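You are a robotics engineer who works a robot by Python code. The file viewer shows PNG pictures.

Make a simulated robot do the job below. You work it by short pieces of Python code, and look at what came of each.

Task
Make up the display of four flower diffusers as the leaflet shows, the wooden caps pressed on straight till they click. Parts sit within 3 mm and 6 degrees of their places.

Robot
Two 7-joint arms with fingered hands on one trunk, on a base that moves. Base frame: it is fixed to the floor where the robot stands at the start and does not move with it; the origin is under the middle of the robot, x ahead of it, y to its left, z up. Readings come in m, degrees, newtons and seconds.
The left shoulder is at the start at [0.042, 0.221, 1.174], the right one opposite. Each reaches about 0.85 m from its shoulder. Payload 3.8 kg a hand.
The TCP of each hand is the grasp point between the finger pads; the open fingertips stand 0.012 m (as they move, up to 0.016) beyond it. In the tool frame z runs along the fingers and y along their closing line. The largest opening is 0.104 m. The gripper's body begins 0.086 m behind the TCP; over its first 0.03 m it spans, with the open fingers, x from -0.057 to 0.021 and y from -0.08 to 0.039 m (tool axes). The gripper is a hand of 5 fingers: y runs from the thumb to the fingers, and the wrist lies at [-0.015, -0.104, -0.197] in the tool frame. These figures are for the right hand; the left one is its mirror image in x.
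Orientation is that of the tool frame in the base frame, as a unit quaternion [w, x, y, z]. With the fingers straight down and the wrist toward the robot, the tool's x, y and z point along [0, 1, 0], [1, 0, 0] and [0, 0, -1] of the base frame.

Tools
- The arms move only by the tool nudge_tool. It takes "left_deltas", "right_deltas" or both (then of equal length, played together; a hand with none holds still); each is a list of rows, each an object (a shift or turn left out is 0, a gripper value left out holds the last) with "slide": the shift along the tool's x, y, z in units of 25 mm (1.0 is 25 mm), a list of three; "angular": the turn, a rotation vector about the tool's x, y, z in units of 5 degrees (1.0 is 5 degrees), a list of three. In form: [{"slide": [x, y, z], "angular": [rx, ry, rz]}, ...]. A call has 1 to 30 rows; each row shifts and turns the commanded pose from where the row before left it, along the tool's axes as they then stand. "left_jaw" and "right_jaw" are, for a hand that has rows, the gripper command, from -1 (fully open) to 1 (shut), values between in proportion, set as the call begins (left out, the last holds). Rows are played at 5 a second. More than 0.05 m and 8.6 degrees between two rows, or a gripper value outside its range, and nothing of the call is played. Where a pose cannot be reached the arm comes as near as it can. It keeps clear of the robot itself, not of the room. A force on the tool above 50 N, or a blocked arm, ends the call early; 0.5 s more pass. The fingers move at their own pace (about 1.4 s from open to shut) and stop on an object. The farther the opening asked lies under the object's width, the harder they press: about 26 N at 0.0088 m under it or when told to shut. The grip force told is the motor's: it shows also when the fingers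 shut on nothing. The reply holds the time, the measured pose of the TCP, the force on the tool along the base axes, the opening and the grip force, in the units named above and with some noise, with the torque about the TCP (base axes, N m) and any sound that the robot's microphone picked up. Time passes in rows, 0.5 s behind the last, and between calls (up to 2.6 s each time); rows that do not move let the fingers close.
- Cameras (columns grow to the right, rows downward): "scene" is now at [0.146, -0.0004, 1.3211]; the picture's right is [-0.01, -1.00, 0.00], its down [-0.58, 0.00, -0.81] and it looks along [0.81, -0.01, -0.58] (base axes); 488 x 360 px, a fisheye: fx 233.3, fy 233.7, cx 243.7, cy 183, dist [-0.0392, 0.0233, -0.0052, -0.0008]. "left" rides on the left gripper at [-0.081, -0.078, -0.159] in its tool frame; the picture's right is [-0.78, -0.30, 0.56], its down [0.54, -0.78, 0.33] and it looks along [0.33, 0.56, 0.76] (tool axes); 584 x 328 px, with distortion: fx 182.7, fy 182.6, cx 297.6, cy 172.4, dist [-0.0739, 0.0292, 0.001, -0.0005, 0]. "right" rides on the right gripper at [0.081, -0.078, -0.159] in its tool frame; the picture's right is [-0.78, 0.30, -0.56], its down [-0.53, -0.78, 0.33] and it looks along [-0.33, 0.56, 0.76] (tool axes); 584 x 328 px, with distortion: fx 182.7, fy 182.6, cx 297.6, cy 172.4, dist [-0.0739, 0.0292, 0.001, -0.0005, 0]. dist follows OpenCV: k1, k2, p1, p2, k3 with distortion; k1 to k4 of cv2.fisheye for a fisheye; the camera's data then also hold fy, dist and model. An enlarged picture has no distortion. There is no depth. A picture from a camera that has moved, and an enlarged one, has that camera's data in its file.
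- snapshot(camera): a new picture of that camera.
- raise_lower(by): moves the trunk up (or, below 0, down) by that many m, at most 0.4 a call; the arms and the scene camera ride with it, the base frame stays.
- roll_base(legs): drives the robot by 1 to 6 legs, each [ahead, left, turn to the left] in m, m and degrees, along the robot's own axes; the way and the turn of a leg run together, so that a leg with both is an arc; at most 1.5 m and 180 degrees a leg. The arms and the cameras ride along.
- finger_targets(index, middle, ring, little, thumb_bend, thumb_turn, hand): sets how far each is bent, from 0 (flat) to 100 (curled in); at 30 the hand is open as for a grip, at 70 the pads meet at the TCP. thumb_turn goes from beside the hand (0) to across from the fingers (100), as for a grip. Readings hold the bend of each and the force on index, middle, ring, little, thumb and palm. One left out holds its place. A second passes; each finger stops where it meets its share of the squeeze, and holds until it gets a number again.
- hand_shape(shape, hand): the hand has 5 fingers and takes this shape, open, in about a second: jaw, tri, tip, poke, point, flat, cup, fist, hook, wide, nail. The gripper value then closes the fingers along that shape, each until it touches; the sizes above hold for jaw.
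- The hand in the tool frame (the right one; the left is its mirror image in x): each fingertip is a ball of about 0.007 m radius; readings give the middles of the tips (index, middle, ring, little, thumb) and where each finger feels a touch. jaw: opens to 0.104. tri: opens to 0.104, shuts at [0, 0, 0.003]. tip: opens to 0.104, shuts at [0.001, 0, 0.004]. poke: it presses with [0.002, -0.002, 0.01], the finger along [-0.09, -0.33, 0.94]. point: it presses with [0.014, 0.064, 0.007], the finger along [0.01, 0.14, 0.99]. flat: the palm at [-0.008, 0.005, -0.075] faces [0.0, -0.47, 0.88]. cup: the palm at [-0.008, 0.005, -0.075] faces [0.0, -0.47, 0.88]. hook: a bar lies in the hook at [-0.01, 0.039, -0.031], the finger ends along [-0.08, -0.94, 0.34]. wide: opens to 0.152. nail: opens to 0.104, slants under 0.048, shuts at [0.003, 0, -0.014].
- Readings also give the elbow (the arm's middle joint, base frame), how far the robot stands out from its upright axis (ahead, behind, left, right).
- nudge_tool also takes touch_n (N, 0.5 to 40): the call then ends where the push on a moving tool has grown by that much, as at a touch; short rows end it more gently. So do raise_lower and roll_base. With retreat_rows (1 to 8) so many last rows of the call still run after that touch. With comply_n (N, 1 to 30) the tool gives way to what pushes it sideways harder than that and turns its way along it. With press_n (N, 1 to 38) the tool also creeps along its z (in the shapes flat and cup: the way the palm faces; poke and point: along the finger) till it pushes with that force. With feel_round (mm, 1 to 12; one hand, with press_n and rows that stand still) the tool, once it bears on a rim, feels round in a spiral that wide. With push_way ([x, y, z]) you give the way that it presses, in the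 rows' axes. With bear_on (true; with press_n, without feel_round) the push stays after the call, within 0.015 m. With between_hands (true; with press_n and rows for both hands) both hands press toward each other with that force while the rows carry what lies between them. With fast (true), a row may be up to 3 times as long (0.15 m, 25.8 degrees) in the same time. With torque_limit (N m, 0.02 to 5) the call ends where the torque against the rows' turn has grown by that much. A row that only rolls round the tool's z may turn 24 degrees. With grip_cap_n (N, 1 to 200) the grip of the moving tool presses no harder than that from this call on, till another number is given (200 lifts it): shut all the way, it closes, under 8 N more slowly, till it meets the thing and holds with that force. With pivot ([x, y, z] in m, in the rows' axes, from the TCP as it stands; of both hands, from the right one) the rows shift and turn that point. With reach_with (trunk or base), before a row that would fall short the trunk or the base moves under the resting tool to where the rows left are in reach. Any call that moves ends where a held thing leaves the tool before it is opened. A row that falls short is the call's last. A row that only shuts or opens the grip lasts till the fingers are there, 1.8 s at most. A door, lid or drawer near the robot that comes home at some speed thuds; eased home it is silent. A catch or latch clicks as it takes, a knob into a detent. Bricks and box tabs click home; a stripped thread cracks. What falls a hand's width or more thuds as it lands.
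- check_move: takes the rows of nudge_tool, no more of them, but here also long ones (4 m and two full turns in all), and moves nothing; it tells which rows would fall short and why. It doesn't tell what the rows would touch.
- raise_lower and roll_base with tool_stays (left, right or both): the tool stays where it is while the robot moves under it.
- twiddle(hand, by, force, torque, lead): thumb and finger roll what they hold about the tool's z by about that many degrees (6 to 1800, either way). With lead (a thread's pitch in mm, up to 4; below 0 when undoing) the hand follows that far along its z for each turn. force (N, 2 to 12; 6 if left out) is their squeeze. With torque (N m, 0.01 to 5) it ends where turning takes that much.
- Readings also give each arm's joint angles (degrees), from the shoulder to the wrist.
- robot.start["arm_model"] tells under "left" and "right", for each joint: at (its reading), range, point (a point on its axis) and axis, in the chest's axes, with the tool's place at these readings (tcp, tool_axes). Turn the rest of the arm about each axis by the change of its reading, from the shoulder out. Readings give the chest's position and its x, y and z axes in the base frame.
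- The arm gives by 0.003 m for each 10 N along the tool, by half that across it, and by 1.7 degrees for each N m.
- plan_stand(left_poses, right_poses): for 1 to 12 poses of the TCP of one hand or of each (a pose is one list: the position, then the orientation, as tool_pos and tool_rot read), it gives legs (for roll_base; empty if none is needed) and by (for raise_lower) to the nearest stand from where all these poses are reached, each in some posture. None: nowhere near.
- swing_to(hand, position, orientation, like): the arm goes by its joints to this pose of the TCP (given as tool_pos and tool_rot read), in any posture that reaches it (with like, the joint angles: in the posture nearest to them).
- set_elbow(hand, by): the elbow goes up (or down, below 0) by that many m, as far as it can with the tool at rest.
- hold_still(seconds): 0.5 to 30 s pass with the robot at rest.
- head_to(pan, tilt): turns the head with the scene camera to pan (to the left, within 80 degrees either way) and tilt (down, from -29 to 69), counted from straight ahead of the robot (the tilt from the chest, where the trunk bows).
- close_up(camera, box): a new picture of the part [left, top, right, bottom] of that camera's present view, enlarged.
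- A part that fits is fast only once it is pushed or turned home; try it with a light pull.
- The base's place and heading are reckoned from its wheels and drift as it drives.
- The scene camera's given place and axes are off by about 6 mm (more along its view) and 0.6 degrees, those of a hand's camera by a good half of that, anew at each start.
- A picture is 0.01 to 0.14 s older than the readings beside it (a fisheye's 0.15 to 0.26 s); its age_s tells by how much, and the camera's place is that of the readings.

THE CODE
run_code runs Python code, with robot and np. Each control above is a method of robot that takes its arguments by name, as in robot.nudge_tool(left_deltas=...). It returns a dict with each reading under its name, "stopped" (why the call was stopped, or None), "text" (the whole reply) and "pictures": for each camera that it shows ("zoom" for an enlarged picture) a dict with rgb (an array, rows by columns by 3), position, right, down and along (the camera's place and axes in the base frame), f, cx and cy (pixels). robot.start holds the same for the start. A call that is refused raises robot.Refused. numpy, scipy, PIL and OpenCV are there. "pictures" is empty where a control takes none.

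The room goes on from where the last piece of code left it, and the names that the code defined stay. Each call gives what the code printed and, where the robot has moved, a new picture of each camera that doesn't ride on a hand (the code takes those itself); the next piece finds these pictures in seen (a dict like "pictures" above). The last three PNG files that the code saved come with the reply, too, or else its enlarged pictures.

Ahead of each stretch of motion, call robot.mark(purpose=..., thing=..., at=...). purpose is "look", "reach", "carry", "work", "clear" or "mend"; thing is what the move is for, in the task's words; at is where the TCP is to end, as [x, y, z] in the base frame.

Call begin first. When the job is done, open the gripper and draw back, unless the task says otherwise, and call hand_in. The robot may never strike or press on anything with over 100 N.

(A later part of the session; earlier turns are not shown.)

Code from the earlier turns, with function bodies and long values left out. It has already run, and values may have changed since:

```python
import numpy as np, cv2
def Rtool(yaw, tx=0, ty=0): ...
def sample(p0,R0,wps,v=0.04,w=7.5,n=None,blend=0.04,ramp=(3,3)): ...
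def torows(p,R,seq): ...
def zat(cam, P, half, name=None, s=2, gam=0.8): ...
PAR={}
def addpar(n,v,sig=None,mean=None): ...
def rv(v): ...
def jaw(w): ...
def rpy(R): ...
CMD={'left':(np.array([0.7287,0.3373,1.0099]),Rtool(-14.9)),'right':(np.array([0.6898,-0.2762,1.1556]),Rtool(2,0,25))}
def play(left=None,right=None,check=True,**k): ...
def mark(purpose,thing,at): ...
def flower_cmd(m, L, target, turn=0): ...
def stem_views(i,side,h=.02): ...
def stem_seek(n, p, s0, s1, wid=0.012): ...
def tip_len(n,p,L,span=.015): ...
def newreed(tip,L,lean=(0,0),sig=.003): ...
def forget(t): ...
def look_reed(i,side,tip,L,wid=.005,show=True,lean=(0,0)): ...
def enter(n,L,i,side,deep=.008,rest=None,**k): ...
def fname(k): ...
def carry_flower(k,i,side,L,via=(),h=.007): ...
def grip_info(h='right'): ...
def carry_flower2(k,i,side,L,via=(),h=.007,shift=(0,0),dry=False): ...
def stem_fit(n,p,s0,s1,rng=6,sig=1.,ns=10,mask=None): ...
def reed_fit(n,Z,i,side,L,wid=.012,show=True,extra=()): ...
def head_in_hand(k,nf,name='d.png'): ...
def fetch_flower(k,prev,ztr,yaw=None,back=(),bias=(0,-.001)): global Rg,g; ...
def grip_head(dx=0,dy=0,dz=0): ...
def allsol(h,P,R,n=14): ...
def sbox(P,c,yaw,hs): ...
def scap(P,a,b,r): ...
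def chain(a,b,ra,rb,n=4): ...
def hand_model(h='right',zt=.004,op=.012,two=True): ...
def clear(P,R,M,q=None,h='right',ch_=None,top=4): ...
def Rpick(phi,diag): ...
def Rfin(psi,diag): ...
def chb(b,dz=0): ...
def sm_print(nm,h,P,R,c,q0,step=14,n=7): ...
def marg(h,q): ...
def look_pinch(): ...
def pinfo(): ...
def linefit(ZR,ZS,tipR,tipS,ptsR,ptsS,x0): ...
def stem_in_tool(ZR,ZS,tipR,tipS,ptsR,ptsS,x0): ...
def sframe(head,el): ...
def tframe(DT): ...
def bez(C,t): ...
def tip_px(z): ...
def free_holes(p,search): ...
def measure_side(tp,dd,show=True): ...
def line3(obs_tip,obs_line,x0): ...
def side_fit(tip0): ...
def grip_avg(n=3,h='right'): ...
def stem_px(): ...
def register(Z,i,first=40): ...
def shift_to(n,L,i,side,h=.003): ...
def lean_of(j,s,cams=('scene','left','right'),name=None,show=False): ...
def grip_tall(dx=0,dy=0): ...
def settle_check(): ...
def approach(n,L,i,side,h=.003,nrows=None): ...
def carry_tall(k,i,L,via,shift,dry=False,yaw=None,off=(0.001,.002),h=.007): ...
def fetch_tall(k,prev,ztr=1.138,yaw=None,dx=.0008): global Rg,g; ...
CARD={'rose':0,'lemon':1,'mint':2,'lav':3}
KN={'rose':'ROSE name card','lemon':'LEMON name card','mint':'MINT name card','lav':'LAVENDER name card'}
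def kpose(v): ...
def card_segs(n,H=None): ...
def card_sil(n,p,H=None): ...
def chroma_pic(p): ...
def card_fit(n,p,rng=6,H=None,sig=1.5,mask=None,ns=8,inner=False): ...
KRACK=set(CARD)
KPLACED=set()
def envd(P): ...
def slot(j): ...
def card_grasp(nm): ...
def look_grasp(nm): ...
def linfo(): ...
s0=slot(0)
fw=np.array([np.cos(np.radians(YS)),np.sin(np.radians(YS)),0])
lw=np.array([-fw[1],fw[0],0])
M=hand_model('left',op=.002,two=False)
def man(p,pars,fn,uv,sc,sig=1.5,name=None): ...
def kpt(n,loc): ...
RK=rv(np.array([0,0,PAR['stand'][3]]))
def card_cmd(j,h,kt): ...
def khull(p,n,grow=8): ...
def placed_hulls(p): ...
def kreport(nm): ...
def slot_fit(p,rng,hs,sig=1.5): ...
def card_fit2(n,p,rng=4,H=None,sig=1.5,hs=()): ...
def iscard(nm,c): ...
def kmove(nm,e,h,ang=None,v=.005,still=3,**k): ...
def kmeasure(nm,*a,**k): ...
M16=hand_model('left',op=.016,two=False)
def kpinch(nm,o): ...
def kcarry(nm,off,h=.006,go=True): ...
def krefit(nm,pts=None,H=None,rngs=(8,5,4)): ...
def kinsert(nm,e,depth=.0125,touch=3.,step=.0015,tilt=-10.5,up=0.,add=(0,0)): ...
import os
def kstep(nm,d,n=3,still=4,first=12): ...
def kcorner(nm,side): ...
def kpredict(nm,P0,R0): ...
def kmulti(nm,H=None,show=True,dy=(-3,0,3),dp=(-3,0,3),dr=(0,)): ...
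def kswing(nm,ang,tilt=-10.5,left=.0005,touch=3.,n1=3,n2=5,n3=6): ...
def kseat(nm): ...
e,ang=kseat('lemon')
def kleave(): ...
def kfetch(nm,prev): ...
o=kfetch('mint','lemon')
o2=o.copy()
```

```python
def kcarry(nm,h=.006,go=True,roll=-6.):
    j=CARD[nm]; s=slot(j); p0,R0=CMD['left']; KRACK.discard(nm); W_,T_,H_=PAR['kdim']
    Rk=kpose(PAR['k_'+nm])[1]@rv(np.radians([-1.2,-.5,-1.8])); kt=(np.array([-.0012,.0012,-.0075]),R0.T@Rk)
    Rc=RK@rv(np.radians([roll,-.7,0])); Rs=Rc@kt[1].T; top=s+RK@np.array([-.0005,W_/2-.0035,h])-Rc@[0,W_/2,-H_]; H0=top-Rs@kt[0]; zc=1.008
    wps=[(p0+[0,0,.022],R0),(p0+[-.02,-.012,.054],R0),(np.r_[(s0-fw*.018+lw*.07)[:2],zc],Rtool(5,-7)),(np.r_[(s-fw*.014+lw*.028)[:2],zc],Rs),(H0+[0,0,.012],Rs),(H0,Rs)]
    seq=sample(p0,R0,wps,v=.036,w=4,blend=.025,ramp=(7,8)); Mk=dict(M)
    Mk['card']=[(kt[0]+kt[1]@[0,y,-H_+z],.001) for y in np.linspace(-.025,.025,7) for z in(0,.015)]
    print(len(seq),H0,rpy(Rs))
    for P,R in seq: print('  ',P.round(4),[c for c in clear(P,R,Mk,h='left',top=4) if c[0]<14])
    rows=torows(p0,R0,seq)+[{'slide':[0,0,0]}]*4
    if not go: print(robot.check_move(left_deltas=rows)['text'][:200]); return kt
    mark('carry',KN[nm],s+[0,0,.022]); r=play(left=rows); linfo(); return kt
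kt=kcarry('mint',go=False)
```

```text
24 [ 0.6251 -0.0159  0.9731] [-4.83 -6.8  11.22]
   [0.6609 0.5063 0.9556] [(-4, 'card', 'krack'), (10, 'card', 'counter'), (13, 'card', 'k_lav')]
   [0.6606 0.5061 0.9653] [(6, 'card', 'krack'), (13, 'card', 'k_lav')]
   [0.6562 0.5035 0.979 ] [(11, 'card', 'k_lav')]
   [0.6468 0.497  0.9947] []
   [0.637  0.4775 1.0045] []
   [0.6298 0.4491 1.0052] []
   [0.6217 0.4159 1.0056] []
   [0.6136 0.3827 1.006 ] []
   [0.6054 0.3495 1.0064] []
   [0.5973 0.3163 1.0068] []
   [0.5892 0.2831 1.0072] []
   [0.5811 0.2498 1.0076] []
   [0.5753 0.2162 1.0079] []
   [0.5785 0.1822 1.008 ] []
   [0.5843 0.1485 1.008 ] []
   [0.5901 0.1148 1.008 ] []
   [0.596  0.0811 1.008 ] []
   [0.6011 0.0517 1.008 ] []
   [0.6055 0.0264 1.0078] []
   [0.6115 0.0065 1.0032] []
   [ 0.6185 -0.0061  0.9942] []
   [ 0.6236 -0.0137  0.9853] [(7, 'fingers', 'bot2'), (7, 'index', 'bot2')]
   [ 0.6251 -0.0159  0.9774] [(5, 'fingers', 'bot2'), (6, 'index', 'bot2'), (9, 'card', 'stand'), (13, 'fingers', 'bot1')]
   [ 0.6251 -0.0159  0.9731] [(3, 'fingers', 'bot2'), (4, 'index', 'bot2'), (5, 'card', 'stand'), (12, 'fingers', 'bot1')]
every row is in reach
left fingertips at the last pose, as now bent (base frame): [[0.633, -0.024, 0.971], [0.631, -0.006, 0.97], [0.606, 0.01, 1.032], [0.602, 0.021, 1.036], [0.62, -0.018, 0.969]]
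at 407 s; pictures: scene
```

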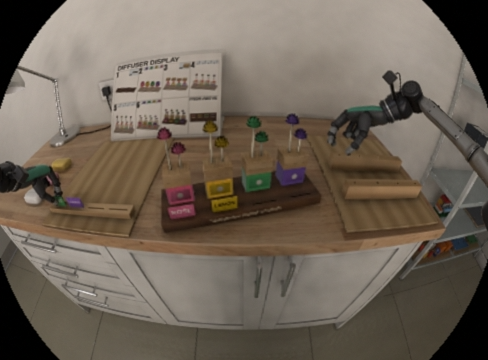

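```python
kt=kcarry('mint')
e,ang=kmeasure('mint',kt,first=20); e,ang=kmulti('mint',dr=(-1.5,1.5))
```

```text
24 [ 0.6251 -0.0159  0.9731] [-4.83 -6.8  11.22]
   [0.6609 0.5063 0.9556] [(-4, 'card', 'krack'), (10, 'card', 'counter'), (13, 'card', 'k_lav')]
   [0.6606 0.5061 0.9653] [(6, 'card', 'krack'), (13, 'card', 'k_lav')]
   [0.6562 0.5035 0.979 ] [(11, 'card', 'k_lav')]
   [0.6468 0.497  0.9947] []
   [0.637  0.4775 1.0045] []
   [0.6298 0.4491 1.0052] []
   [0.6217 0.4159 1.0056] []
   [0.6136 0.3827 1.006 ] []
   [0.6054 0.3495 1.0064] []
   [0.5973 0.3163 1.0068] []
   [0.5892 0.2831 1.0072] []
   [0.5811 0.2498 1.0076] []
   [0.5753 0.2162 1.0079] []
   [0.5785 0.1822 1.008 ] []
   [0.5843 0.1485 1.008 ] []
   [0.5901 0.1148 1.008 ] []
   [0.596  0.0811 1.008 ] []
   [0.6011 0.0517 1.008 ] []
   [0.6055 0.0264 1.0078] []
   [0.6115 0.0065 1.0032] []
   [ 0.6185 -0.0061  0.9942] []
   [ 0.6236 -0.0137  0.9853] [(7, 'fingers', 'bot2'), (7, 'index', 'bot2')]
   [ 0.6251 -0.0159  0.9774] [(5, 'fingers', 'bot2'), (6, 'index', 'bot2'), (9, 'card', 'stand'), (13, 'fingers', 'bot1')]
   [ 0.6251 -0.0159  0.9731] [(3, 'fingers', 'bot2'), (4, 'index', 'bot2'), (5, 'card', 'stand'), (12, 'fingers', 'bot1')]
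t 412.8 stopped: None | left [ 0.6266 -0.0172  0.9735] [-4.66 -6.81 11.02] F [-0.4, -0.4, -0.1] T [0.02, 0.01, 0.0] w 0.0003 g 9.7 ff [5.1, 4.0, 0.0, 0.0, 9.1, 0.0] q [  96   15  -82  102   44 -101   97] elbow [0.48 0.31 1.11] chest z 1.1317
   left_mean force : [0.31, -0.28, 0.22]
   left_touch : [[-0.0087, 0.0015, 0.0037], [0.0085, 0.0021, 0.0033], None, None, [0.0, -0.0008, 0.0046]]
   right_mean force : [-0.06, -0.18, 0.12]
   cmd [ 0.6251 -0.0159  0.9731] [-4.83 -6.8  11.22]
  w 0.0003 g 9.7 ff [5.1, 4.0, 0.0, 0.0, 9.1, 0.0] tips [[-7.9, 6.8, 4.3], [9.4, 7.4, 3.0], [0.6, -6.0, 2.9]] touch [[-0.0087, 0.0015, 0.0037], [0.0085, 0.0021, 0.0033], None, None, [0.0, -0.0008, 0.0046]] F [0.31, -0.28, 0.22]
(0.34, 0.0) [21, 26, 36, 14, 19, 13] {'right': array([-0.4, -0.4,  0.5, -0.6, -0. , -1.2]), 'left': array([-0.1,  1. ,  0.4, -1.7,  0.1, -0.3]), 'scene': array([ 1. ,  1.5, -0.3, -0.4,  0.3, -0.1])} sd [0.0001 0.0001 0.0001 0.0014 0.0017 0.0037] [0.05   0.0019 0.0382]
bottom left (fwd,left,up) mm [-1.8425 -3.0756  6.928 ] right [-1.6727 -2.9237 10.819 ] roll,pitch,yaw [-4.46 -0.99  0.23]
score 78.7
(0.34, 0.0) [21, 26, 36, 14, 19, 13] {'right': array([-0.4, -0.4,  0.5, -0.6, -0.1, -1.2]), 'left': array([-0.1,  1. ,  0.4, -1.7,  0.1, -0.3]), 'scene': array([ 1. ,  1.5, -0.3, -0.4,  0.3, -0.1])}
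bottom left (fwd,left,up) mm [-1.8437 -3.0722  6.9336] right [-1.6728 -2.921  10.8156] roll,pitch,yaw [-4.45 -0.99  0.23]
at 413 s; pictures: scene, a.png, b.png, c.png
```

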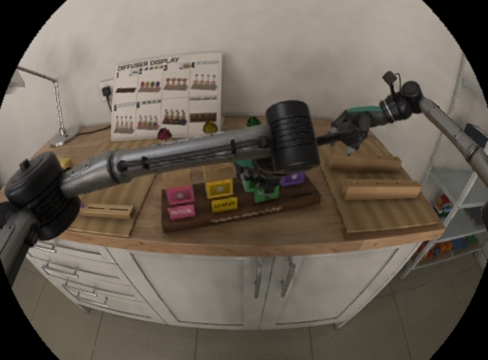

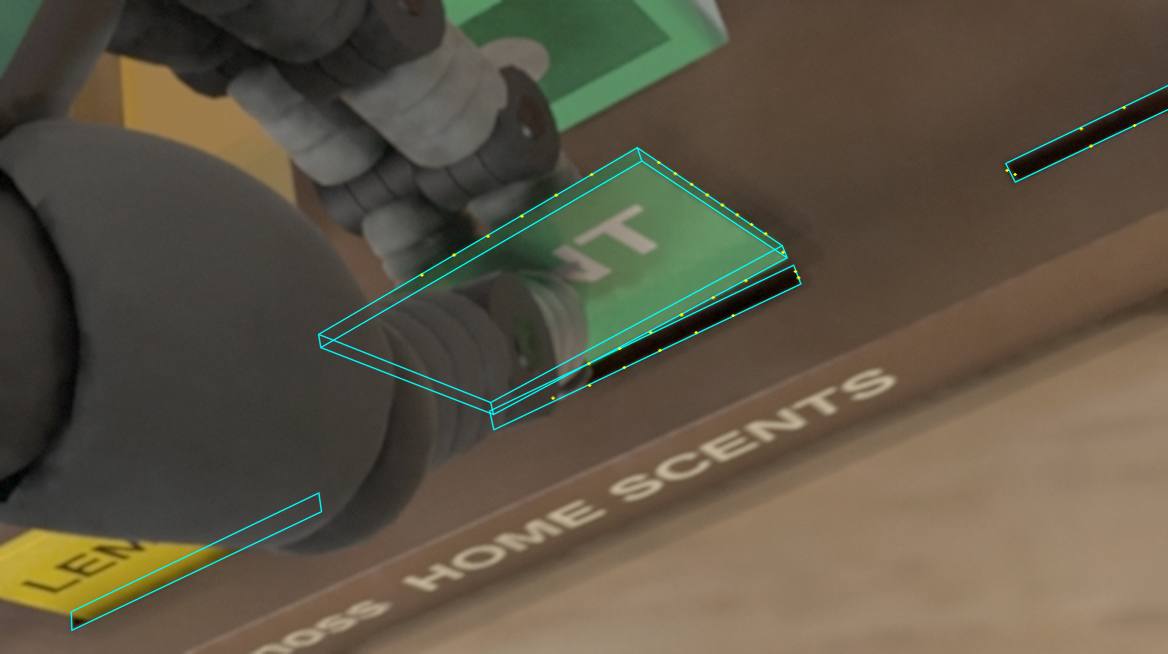

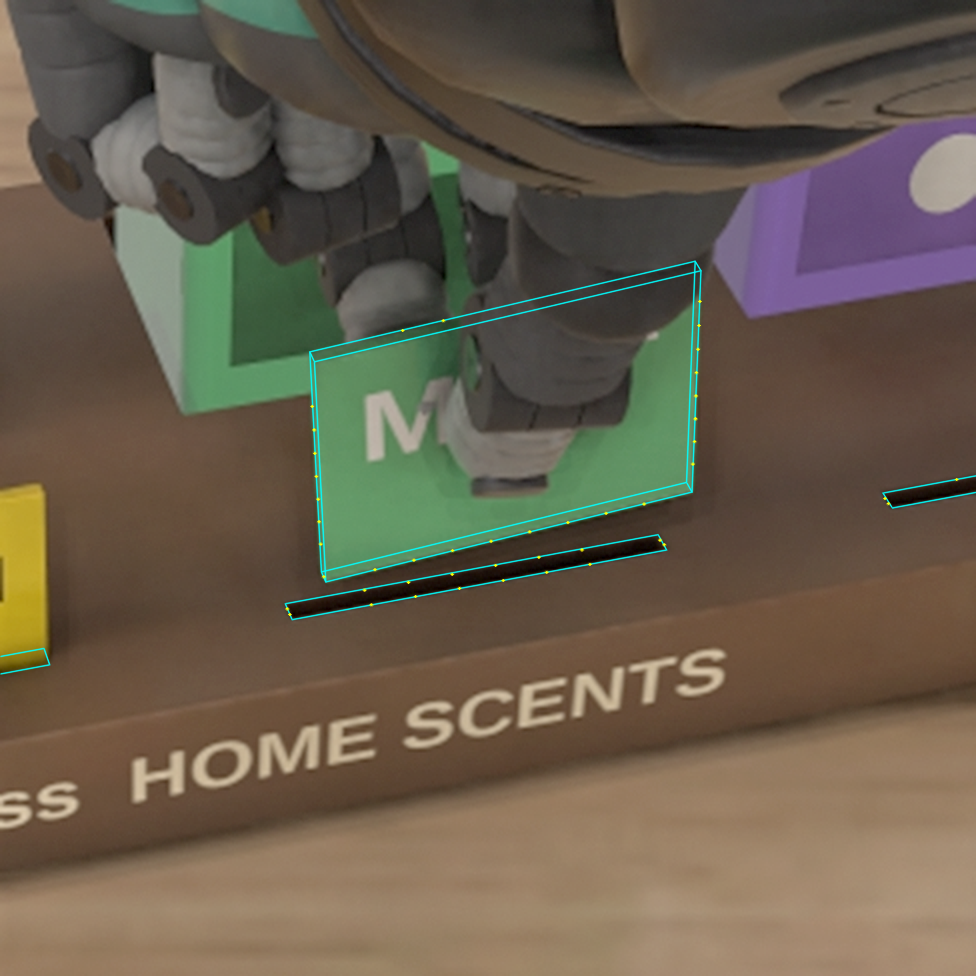

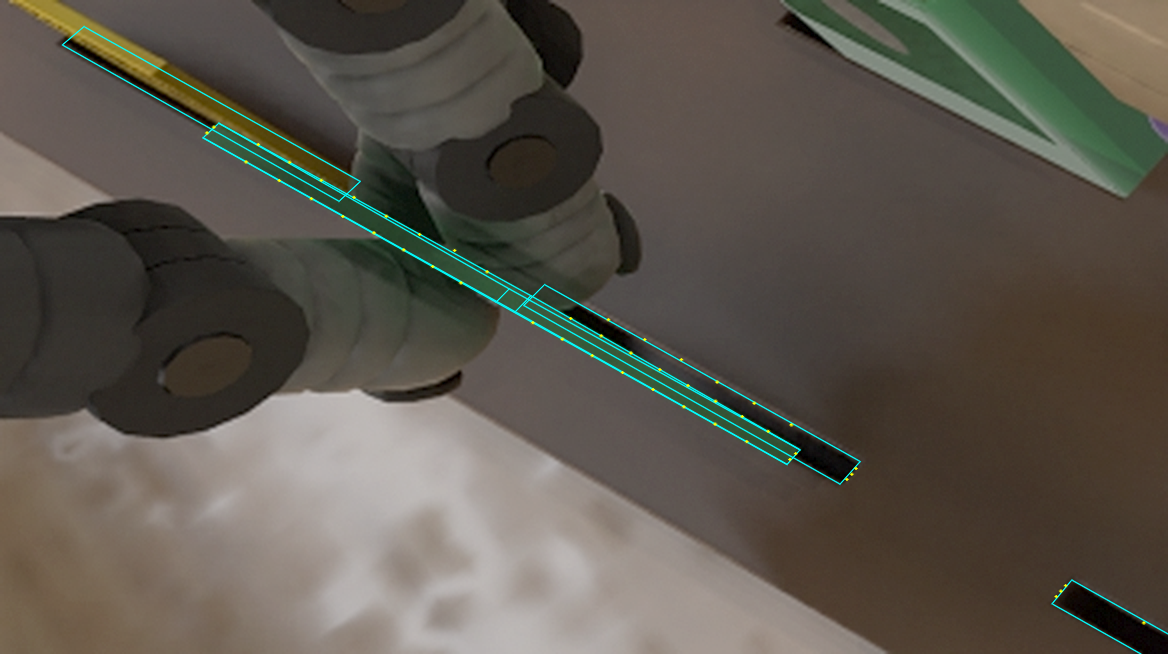

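```python
def klow(nm): return (kcorner(nm,1)-slot(CARD[nm]))@RK*1000-[0,25,0]
o=klow('mint'); e,ang=kstep('mint',[-o[0],0,2.2-o[2]],n=4,still=4); os.remove('a.png')
```

```text
t 414.5 stopped: None | left [ 0.6274 -0.0166  0.969 ] [-4.66 -6.81 11.02] F [0.6, -0.3, -0.8] T [-0.01, 0.05, -0.01] w 0.0003 g 10.4 ff [5.0, 4.1, 0.0, 0.0, 9.0, 0.0] q [  96   15  -82  102   43 -101   97] elbow [0.48 0.32 1.11] chest z 1.1317
   left_mean force : [-0.24, 0.17, 0.04]
   left_touch : [[-0.0076, 0.0013, 0.0042], [0.0089, 0.0014, 0.0028], None, None, [-0.0008, -0.0006, 0.0037]]
   right_mean force : [-0.17, -0.04, 0.27]
   cmd [ 0.6269 -0.0157  0.9684] [-4.83 -6.8  11.22]
(0.4, 0.0) [21, 27, 36, 15, 17, 17] {'left': array([ 0.3,  0.8, -0.6, -1.3, -0.4,  1.3]), 'scene': array([ 1.1,  1.5, -0.3, -0.4,  0.3, -0.2]), 'right': array([-0.5, -0.5, -1. , -0.7,  0.3, -1.6])} sd [0.0001 0.0001 0.0001 0.0016 0.0018 0.0036] [0.05   0.0019 0.0382]
bottom left (fwd,left,up) mm [ 0.5568 -2.9531  2.079 ] right [ 0.6759 -2.806   5.9096] roll,pitch,yaw [-4.39 -0.97  0.17]
at 415 s; pictures: scene, b.png, c.png
```

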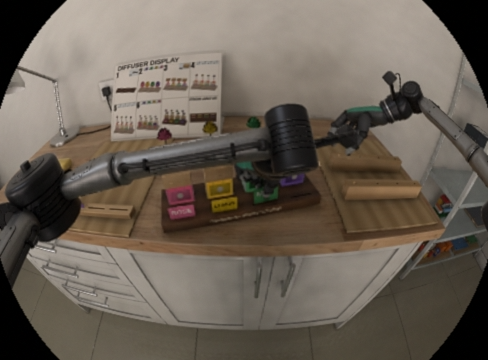

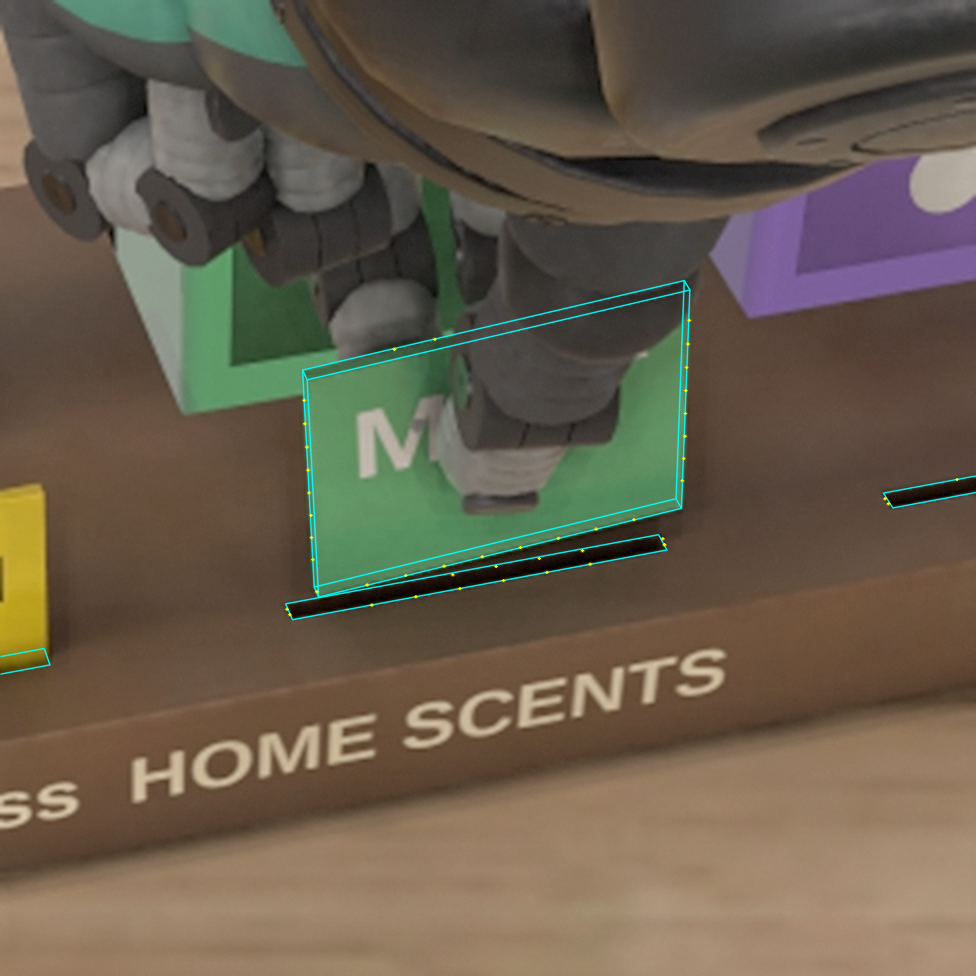

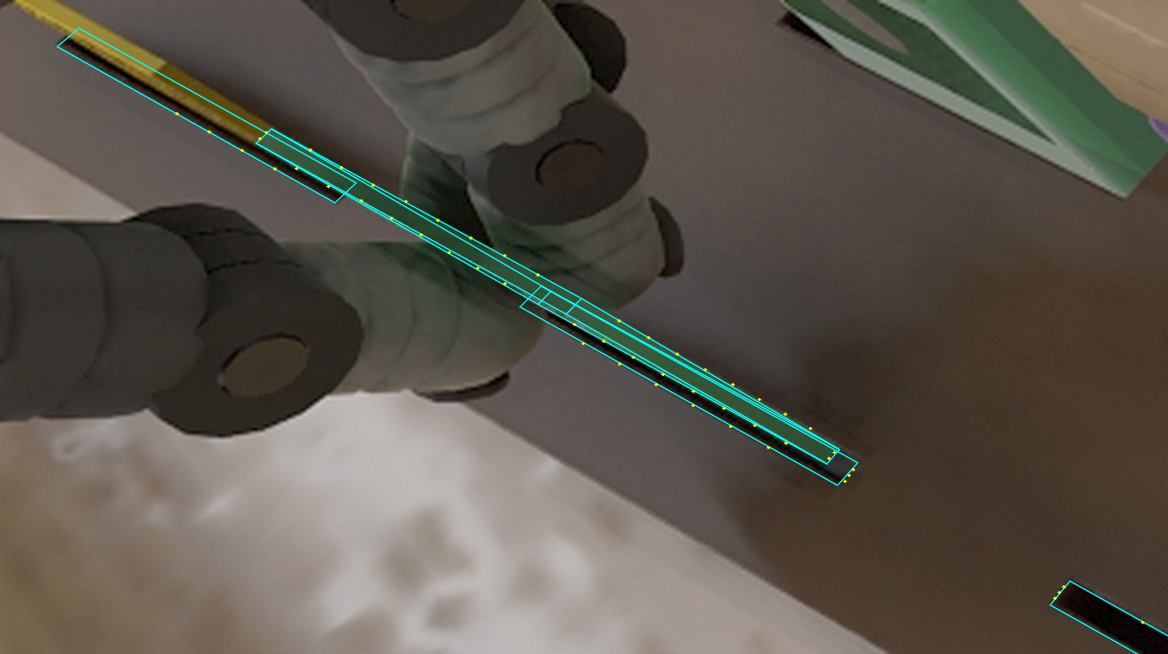

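```python
e,ang=kstep('mint',[-.15,0,-1.2],n=2,still=3); os.remove('a.png'); os.remove('b.png')
```

```text
t 415.7 stopped: None | left [ 0.6277 -0.015   0.9675] [-4.66 -6.81 11.02] F [0.3, 0.1, -0.1] T [-0.02, 0.01, 0.0] w 0.0003 g 10.0 ff [5.0, 4.1, 0.0, 0.0, 9.0, 0.1] q [  96   16  -82  102   43 -100   97] elbow [0.48 0.32 1.11] chest z 1.1317
   left_mean force : [-0.22, 0.02, 0.11]
   left_touch : [[-0.0079, 0.0007, 0.0044], [0.0087, 0.0012, 0.0033], None, None, [0.0002, -0.0005, 0.0035]]
   right_mean force : [-0.07, 0.16, -0.08]
   cmd [ 0.6268 -0.0157  0.9672] [-4.83 -6.8  11.22]
(0.37, 0.0) [20, 27, 34, 15, 14, 17] {'right': array([-0.3, -0.3, -0.9, -0.6, -0.4, -0.7]), 'left': array([ 0.3,  0.8, -0.3, -1.5,  0. , -0.1]), 'scene': array([ 0.9,  1.6, -0.1, -0.4,  0.3, -0.2])} sd [0.0001 0.0001 0.0001 0.0016 0.0018 0.0038] [0.05   0.0019 0.0382]
bottom left (fwd,left,up) mm [ 0.515  -2.2085  0.9945] right [ 0.622  -2.054   4.9199] roll,pitch,yaw [-4.5  -0.95  0.16]
at 416 s; pictures: scene, c.png
```

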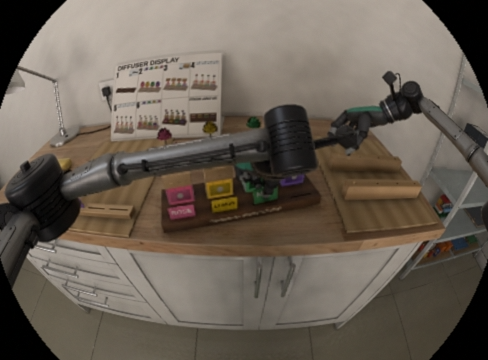

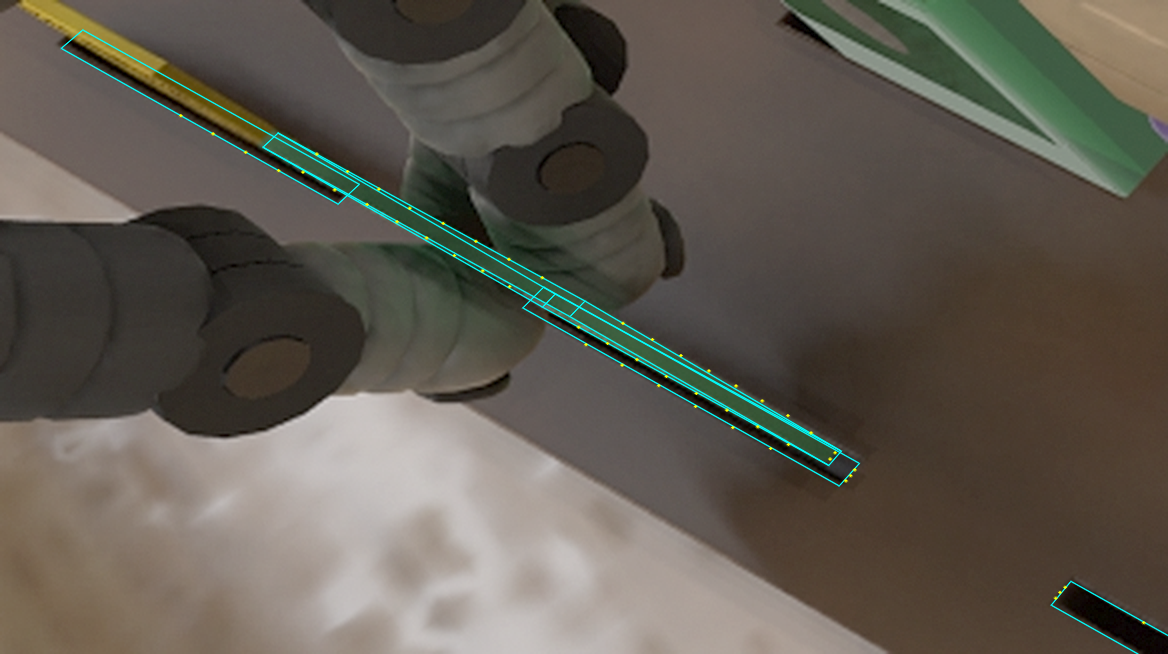

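```python
def kdip(nm,dx,depth=2.3):
    o=klow(nm); P,R=CMD['left']; tot=o[2]+depth; n_=int(np.ceil(tot/.8)); d=RK@np.array([dx/1000,0,0])
    seq=[(P+d+[0,0,-.0001],R),(P+d+[0,0,-.0002],R)]+[(P+d+[0,0,-.0002-(tot/1000-.0002)*i/n_],R) for i in range(1,n_+1)]
    r=play(left=torows(P,R,seq)+[{'slide':[0,0,0]}]*2,touch_n=2.5); linfo()
    kpredict(nm,P,R); kmeasure(nm,None,first=14,H=.033); return kmulti(nm,H=.033,dy=(-2,0,2),dp=(-2,0,2))
e,ang=kdip('mint',-.35)
```

```text
t 417.9 stopped: None | left [ 0.626  -0.0156  0.9639] [-4.66 -6.81 11.02] F [-0.1, 0.9, -0.3] T [-0.02, 0.02, -0.01] w 0.0003 g 10.1 ff [5.0, 3.9, 0.1, 0.0, 9.0, 0.1] q [  95   16  -83  102   43 -100   97] elbow [0.48 0.32 1.11] chest z 1.1317
   left_mean force : [0.09, 0.01, -0.06]
   left_touch : [[-0.0087, 0.0006, 0.0031], [0.0085, 0.0022, 0.002], None, None, [-0.0001, -0.0018, 0.0027]]
   right_mean force : [0.06, 0.0, -0.11]
   cmd [ 0.6264 -0.0157  0.9639] [-4.83 -6.8  11.22]
  w 0.0003 g 10.1 ff [5.0, 3.9, 0.1, 0.0, 9.0, 0.1] tips [[-7.9, 6.8, 4.3], [9.4, 7.4, 3.0], [0.6, -6.0, 2.9]] touch [[-0.0087, 0.0006, 0.0031], [0.0085, 0.0022, 0.002], None, None, [-0.0001, -0.0018, 0.0027]] F [0.09, 0.01, -0.06]
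(0.28, 0.0) [13, 17, 26, 10, 8, 16] {'right': array([-0.8, -0.2, -1. , -0.6,  0.4, -1.6]), 'left': array([ 0.2,  0.6, -0.7, -1.2, -0.5, -0.1]), 'scene': array([ 1. ,  1.3, -0.1, -0.4,  0.3, -0.2])} sd [0.0001 0.0001 0.0001 0.0015 0.0031 0.0052] [0.05   0.0019 0.0382]
bottom left (fwd,left,up) mm [ 0.8365 -1.8303 -2.8083] right [ 0.8005 -1.6805  1.0588] roll,pitch,yaw [-4.44 -1.19  0.01]
score 54.0
(0.28, 0.0) [13, 17, 26, 10, 8, 16] {'right': array([-0.8, -0.2, -1. , -0.5,  0.4, -1.6]), 'left': array([ 0.2,  0.6, -0.7, -1.2, -0.5, -0.1]), 'scene': array([ 1. ,  1.3, -0.1, -0.4,  0.3, -0.2])}
bottom left (fwd,left,up) mm [ 0.8366 -1.83   -2.8091] right [ 0.8005 -1.6802  1.0577] roll,pitch,yaw [-4.44 -1.19  0.  ]
at 418 s; pictures: scene, a.png, b.png, c.png
```

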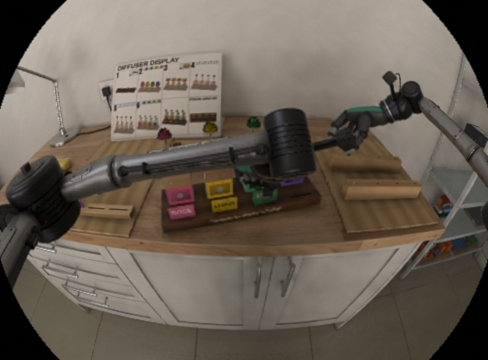

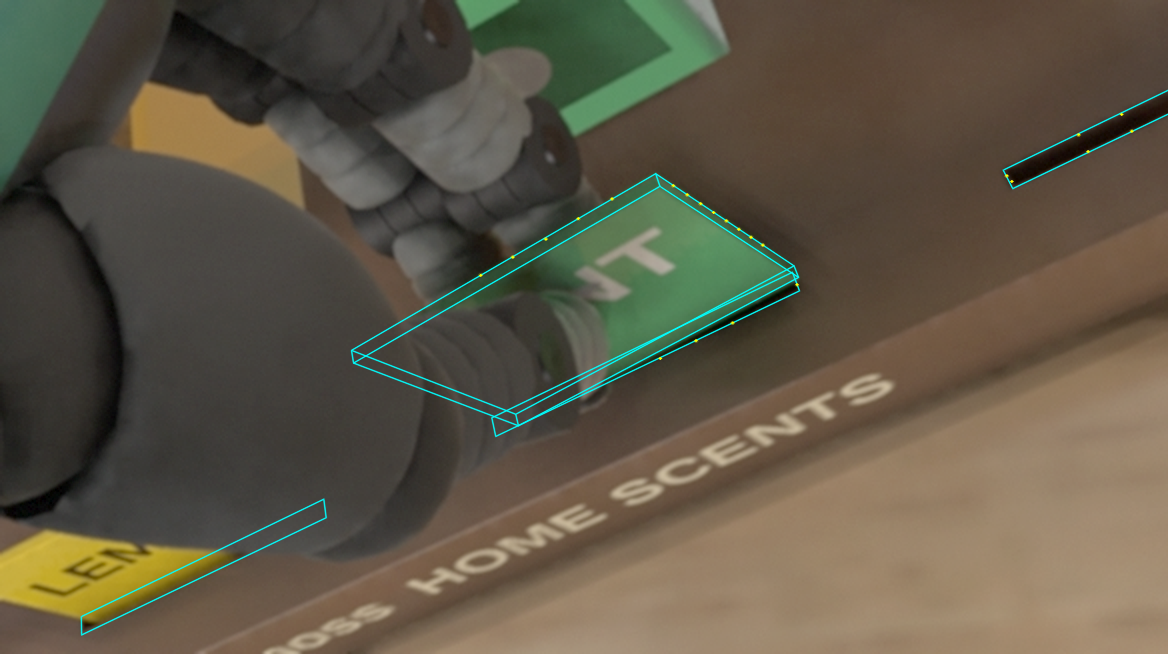

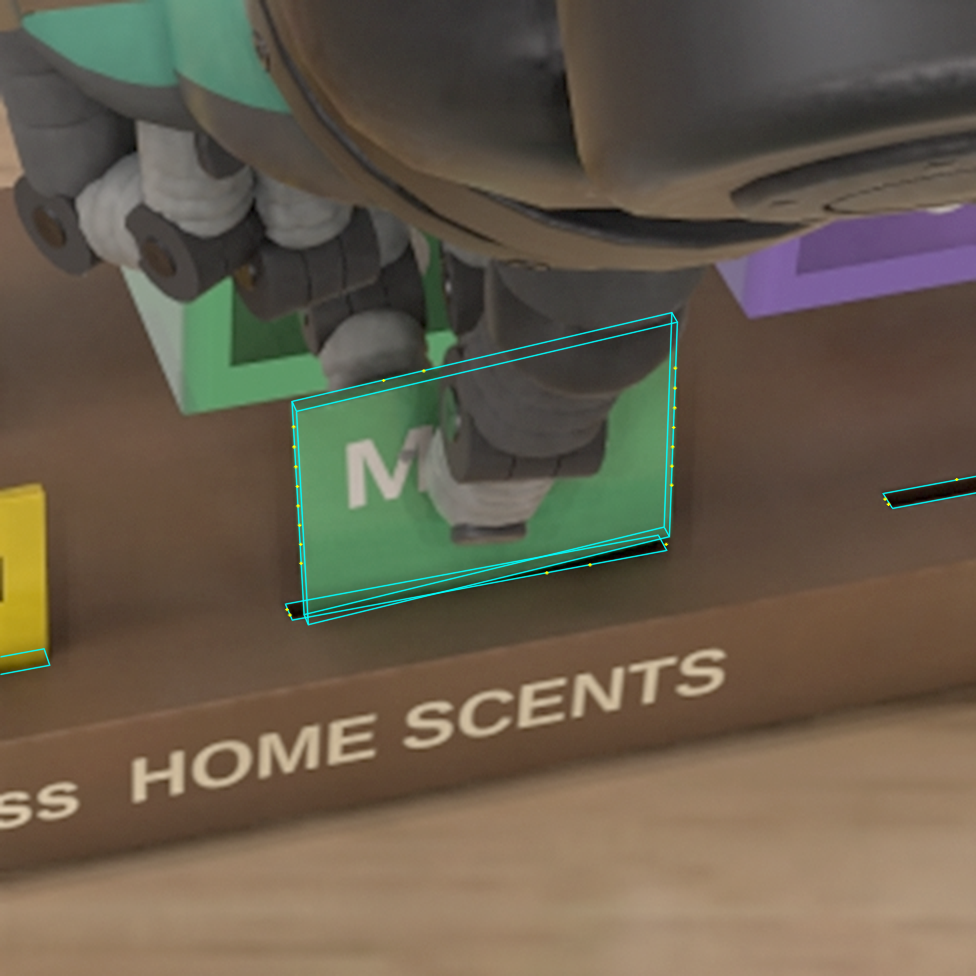

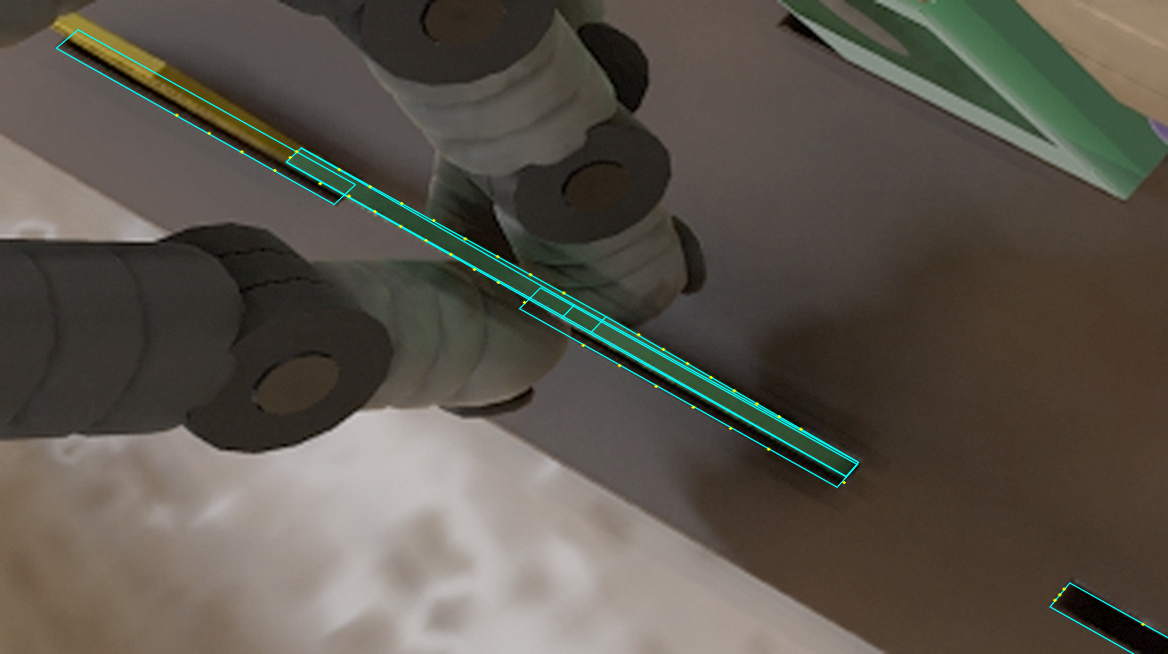

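```python
P,R=kswing('mint',ang,left=.0004,n1=2,n2=4); e,ang=kseat('mint')
```

```text
t 421.1 stopped: stopped in row 12 (left hand): the force on the tool changed by as much as was asked; the commanded pose now lies on the row's line, as far along as the tool got | left [ 0.6243 -0.0168  0.9534] [ -0.26 -10.49  10.78] F [0.4, 0.3, 1.0] T [0.02, -0.01, 0.01] w 0.0003 g 10.0 ff [5.2, 4.1, 0.0, 0.0, 9.4, 0.0] q [  96   12  -86  101   40 -103   97] elbow [0.48 0.3  1.11] chest z 1.1317
   left_touch : [[-0.0085, 0.001, 0.0027], [0.0093, 0.0023, 0.0036], None, None, [0.002, -0.0017, 0.0026]]
   stopped in row 12 (left hand) : the force on the tool changed by as much as was asked; the commanded pose now lies on the row's line, as far along as the tool got
   cmd [ 0.6252 -0.0165  0.9544] [ -0.48 -10.51  10.75]
  w 0.0003 g 10.0 ff [5.2, 4.1, 0.0, 0.0, 9.4, 0.0] tips [[-7.9, 6.8, 4.3], [9.4, 7.4, 3.0], [1.2, -5.8, 3.2]] touch [[-0.0085, 0.001, 0.0027], [0.0093, 0.0023, 0.0036], None, None, [0.002, -0.0017, 0.0026]] F [0.09, 0.01, -0.06]
12
(0.32, 0.0) [14, 13, 4, 6, 5, 14] {'right': array([-0.5,  0.1, -1.1, -0.4, -0.4, -0.8]), 'left': array([ 0.1,  0.4, -0.1, -0.9, -0.2, -0.6]), 'scene': array([ 0.6,  1.5, -0. , -0.4,  0.2, -0.2])} sd [0.0003 0.0001 0.0003 0.0064 0.0135 0.0075] [0.05   0.0019 0.0382]
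bottom left (fwd,left,up) mm [  0.3872  -0.7854 -10.5523] right [  0.145   -0.7846 -10.6772] roll,pitch,yaw [ 0.14 -3.13 -0.28]
score 43.3
(0.27, 0.0) [15, 11, 21, 6, 5, 9] {'right': array([-0.7,  0.1, -1. , -0.4, -0.1, -1.1]), 'left': array([ 0. ,  0.4, -0.1, -1.1, -0.1, -0.3]), 'scene': array([ 0.8,  1.5, -0.2, -0.4,  0.2, -0.2])}
bottom left (fwd,left,up) mm [ 1.0229 -0.8424 -9.8473] right [ 0.4932 -0.8396 -9.8882] roll,pitch,yaw [ 0.02 -4.67 -0.61]
at 421 s; pictures: scene, a.png, b.png, c.png
```

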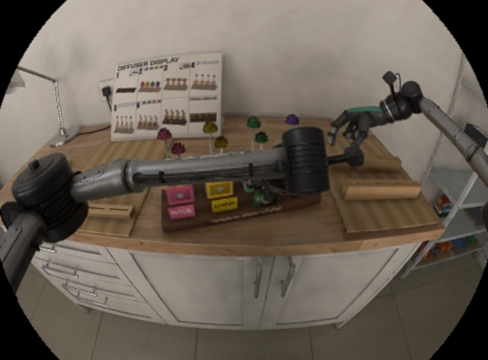

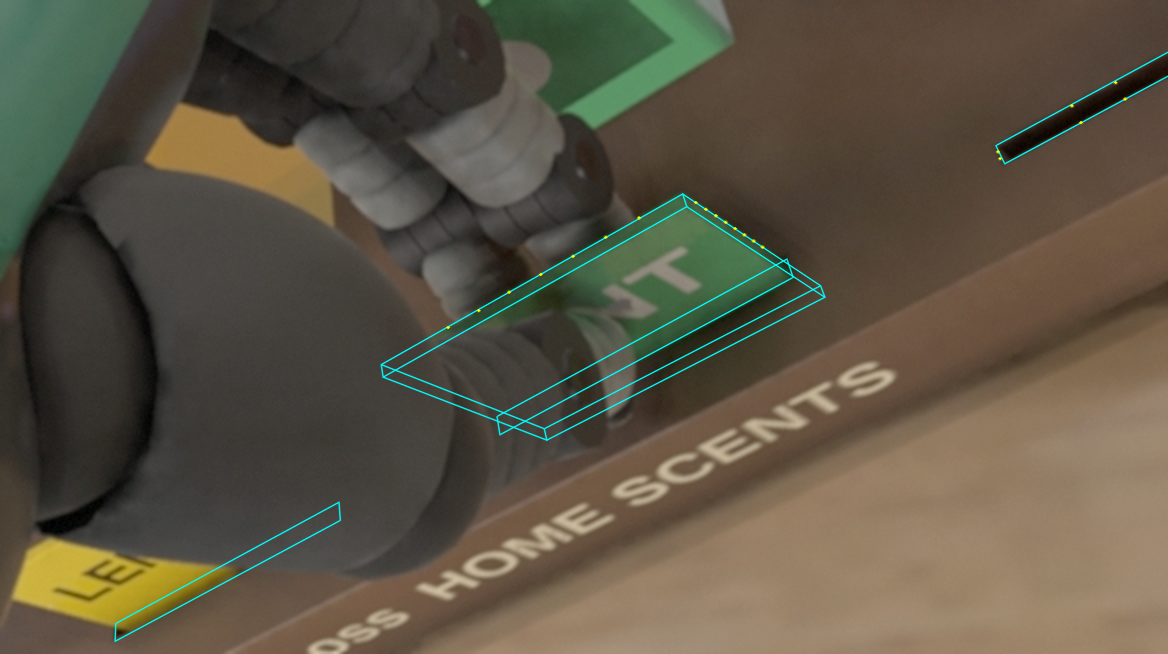

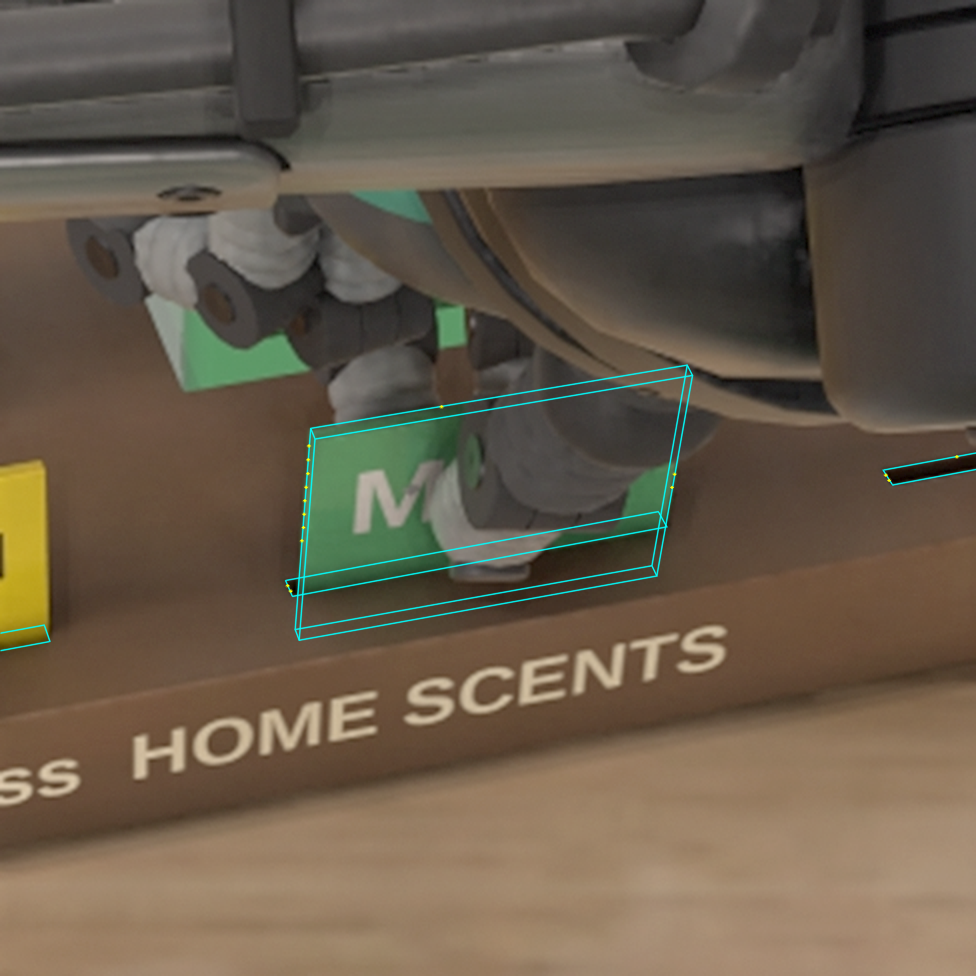

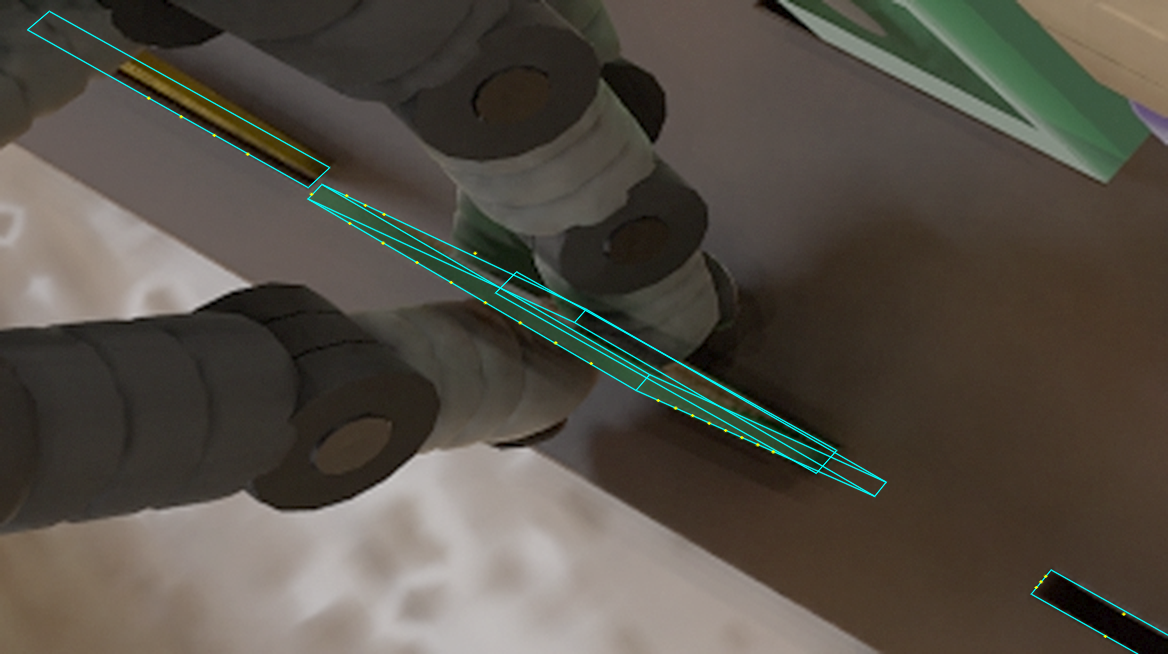

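```python
def kstand(nm,dx,lean=0.):
    P,R=CMD['left']; piv=np.array([0,.0006,.0036]); seq=[]
    for i in(1,2):
        R1=RK@rv(np.radians([0,lean*i/2,0]))@RK.T@R; seq.append((P+R@piv+fw*dx/1000*i/2-R1@piv,R1))
    r=play(left=torows(P,R,seq)+[{'slide':[0,0,0]}]*3); linfo(); return kseat(nm)
e,ang=kstand('mint',1.4); os.remove('b.png')
```

```text
t 422.2 stopped: None | left [ 0.6275 -0.0173  0.9545] [ -0.26 -10.49  10.78] F [0.3, -1.5, 1.5] T [-0.01, 0.03, 0.06] w 0.0003 g 9.8 ff [5.1, 4.0, 0.0, 0.0, 9.7, 0.1] q [  96   13  -86  101   40 -103   97] elbow [0.48 0.3  1.11] chest z 1.1317
   left_mean force : [-0.07, -0.75, 1.35]
   left_touch : [[-0.0082, 0.0008, 0.0036], [0.0084, 0.001, 0.0027], None, None, [0.0008, -0.0015, 0.0038]]
   right_mean force : [-0.08, -0.12, -0.19]
   cmd [ 0.6266 -0.0163  0.9544] [ -0.48 -10.51  10.75]
  w 0.0003 g 9.8 ff [5.1, 4.0, 0.0, 0.0, 9.7, 0.1] tips [[-7.9, 6.8, 4.3], [9.4, 7.4, 3.0], [1.2, -5.8, 3.2]] touch [[-0.0082, 0.0008, 0.0036], [0.0084, 0.001, 0.0027], None, None, [0.0008, -0.0015, 0.0038]] F [-0.07, -0.75, 1.35]
(0.28, 0.0) [15, 13, 26, 6, 4, 12] {'right': array([-0.8, -0.1, -0.5, -0.4,  0.4, -1.5]), 'left': array([ 0.4,  0.3, -0.3, -1.1,  0.1,  0.6]), 'scene': array([ 0.7,  1.3,  0. , -0.4,  0.2, -0.2])} sd [0.0001 0.0001 0.0002 0.0015 0.0042 0.0066] [0.05   0.0019 0.0382]
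bottom left (fwd,left,up) mm [ 0.9093 -0.3376 -9.9635] right [  0.6224  -0.3365 -10.1197] roll,pitch,yaw [ 0.17 -2.02 -0.33]
score 51.1
(0.28, 0.0) [15, 13, 26, 6, 4, 12] {'right': array([-0.8, -0.1, -0.5, -0.4,  0.4, -1.5]), 'left': array([ 0.4,  0.3, -0.3, -1.1,  0.1,  0.6]), 'scene': array([ 0.7,  1.3,  0. , -0.4,  0.2, -0.2])}
bottom left (fwd,left,up) mm [ 0.9116 -0.3365 -9.9611] right [  0.6244  -0.3354 -10.1208] roll,pitch,yaw [ 0.18 -2.02 -0.33]
at 422 s; pictures: scene, a.png, c.png
```

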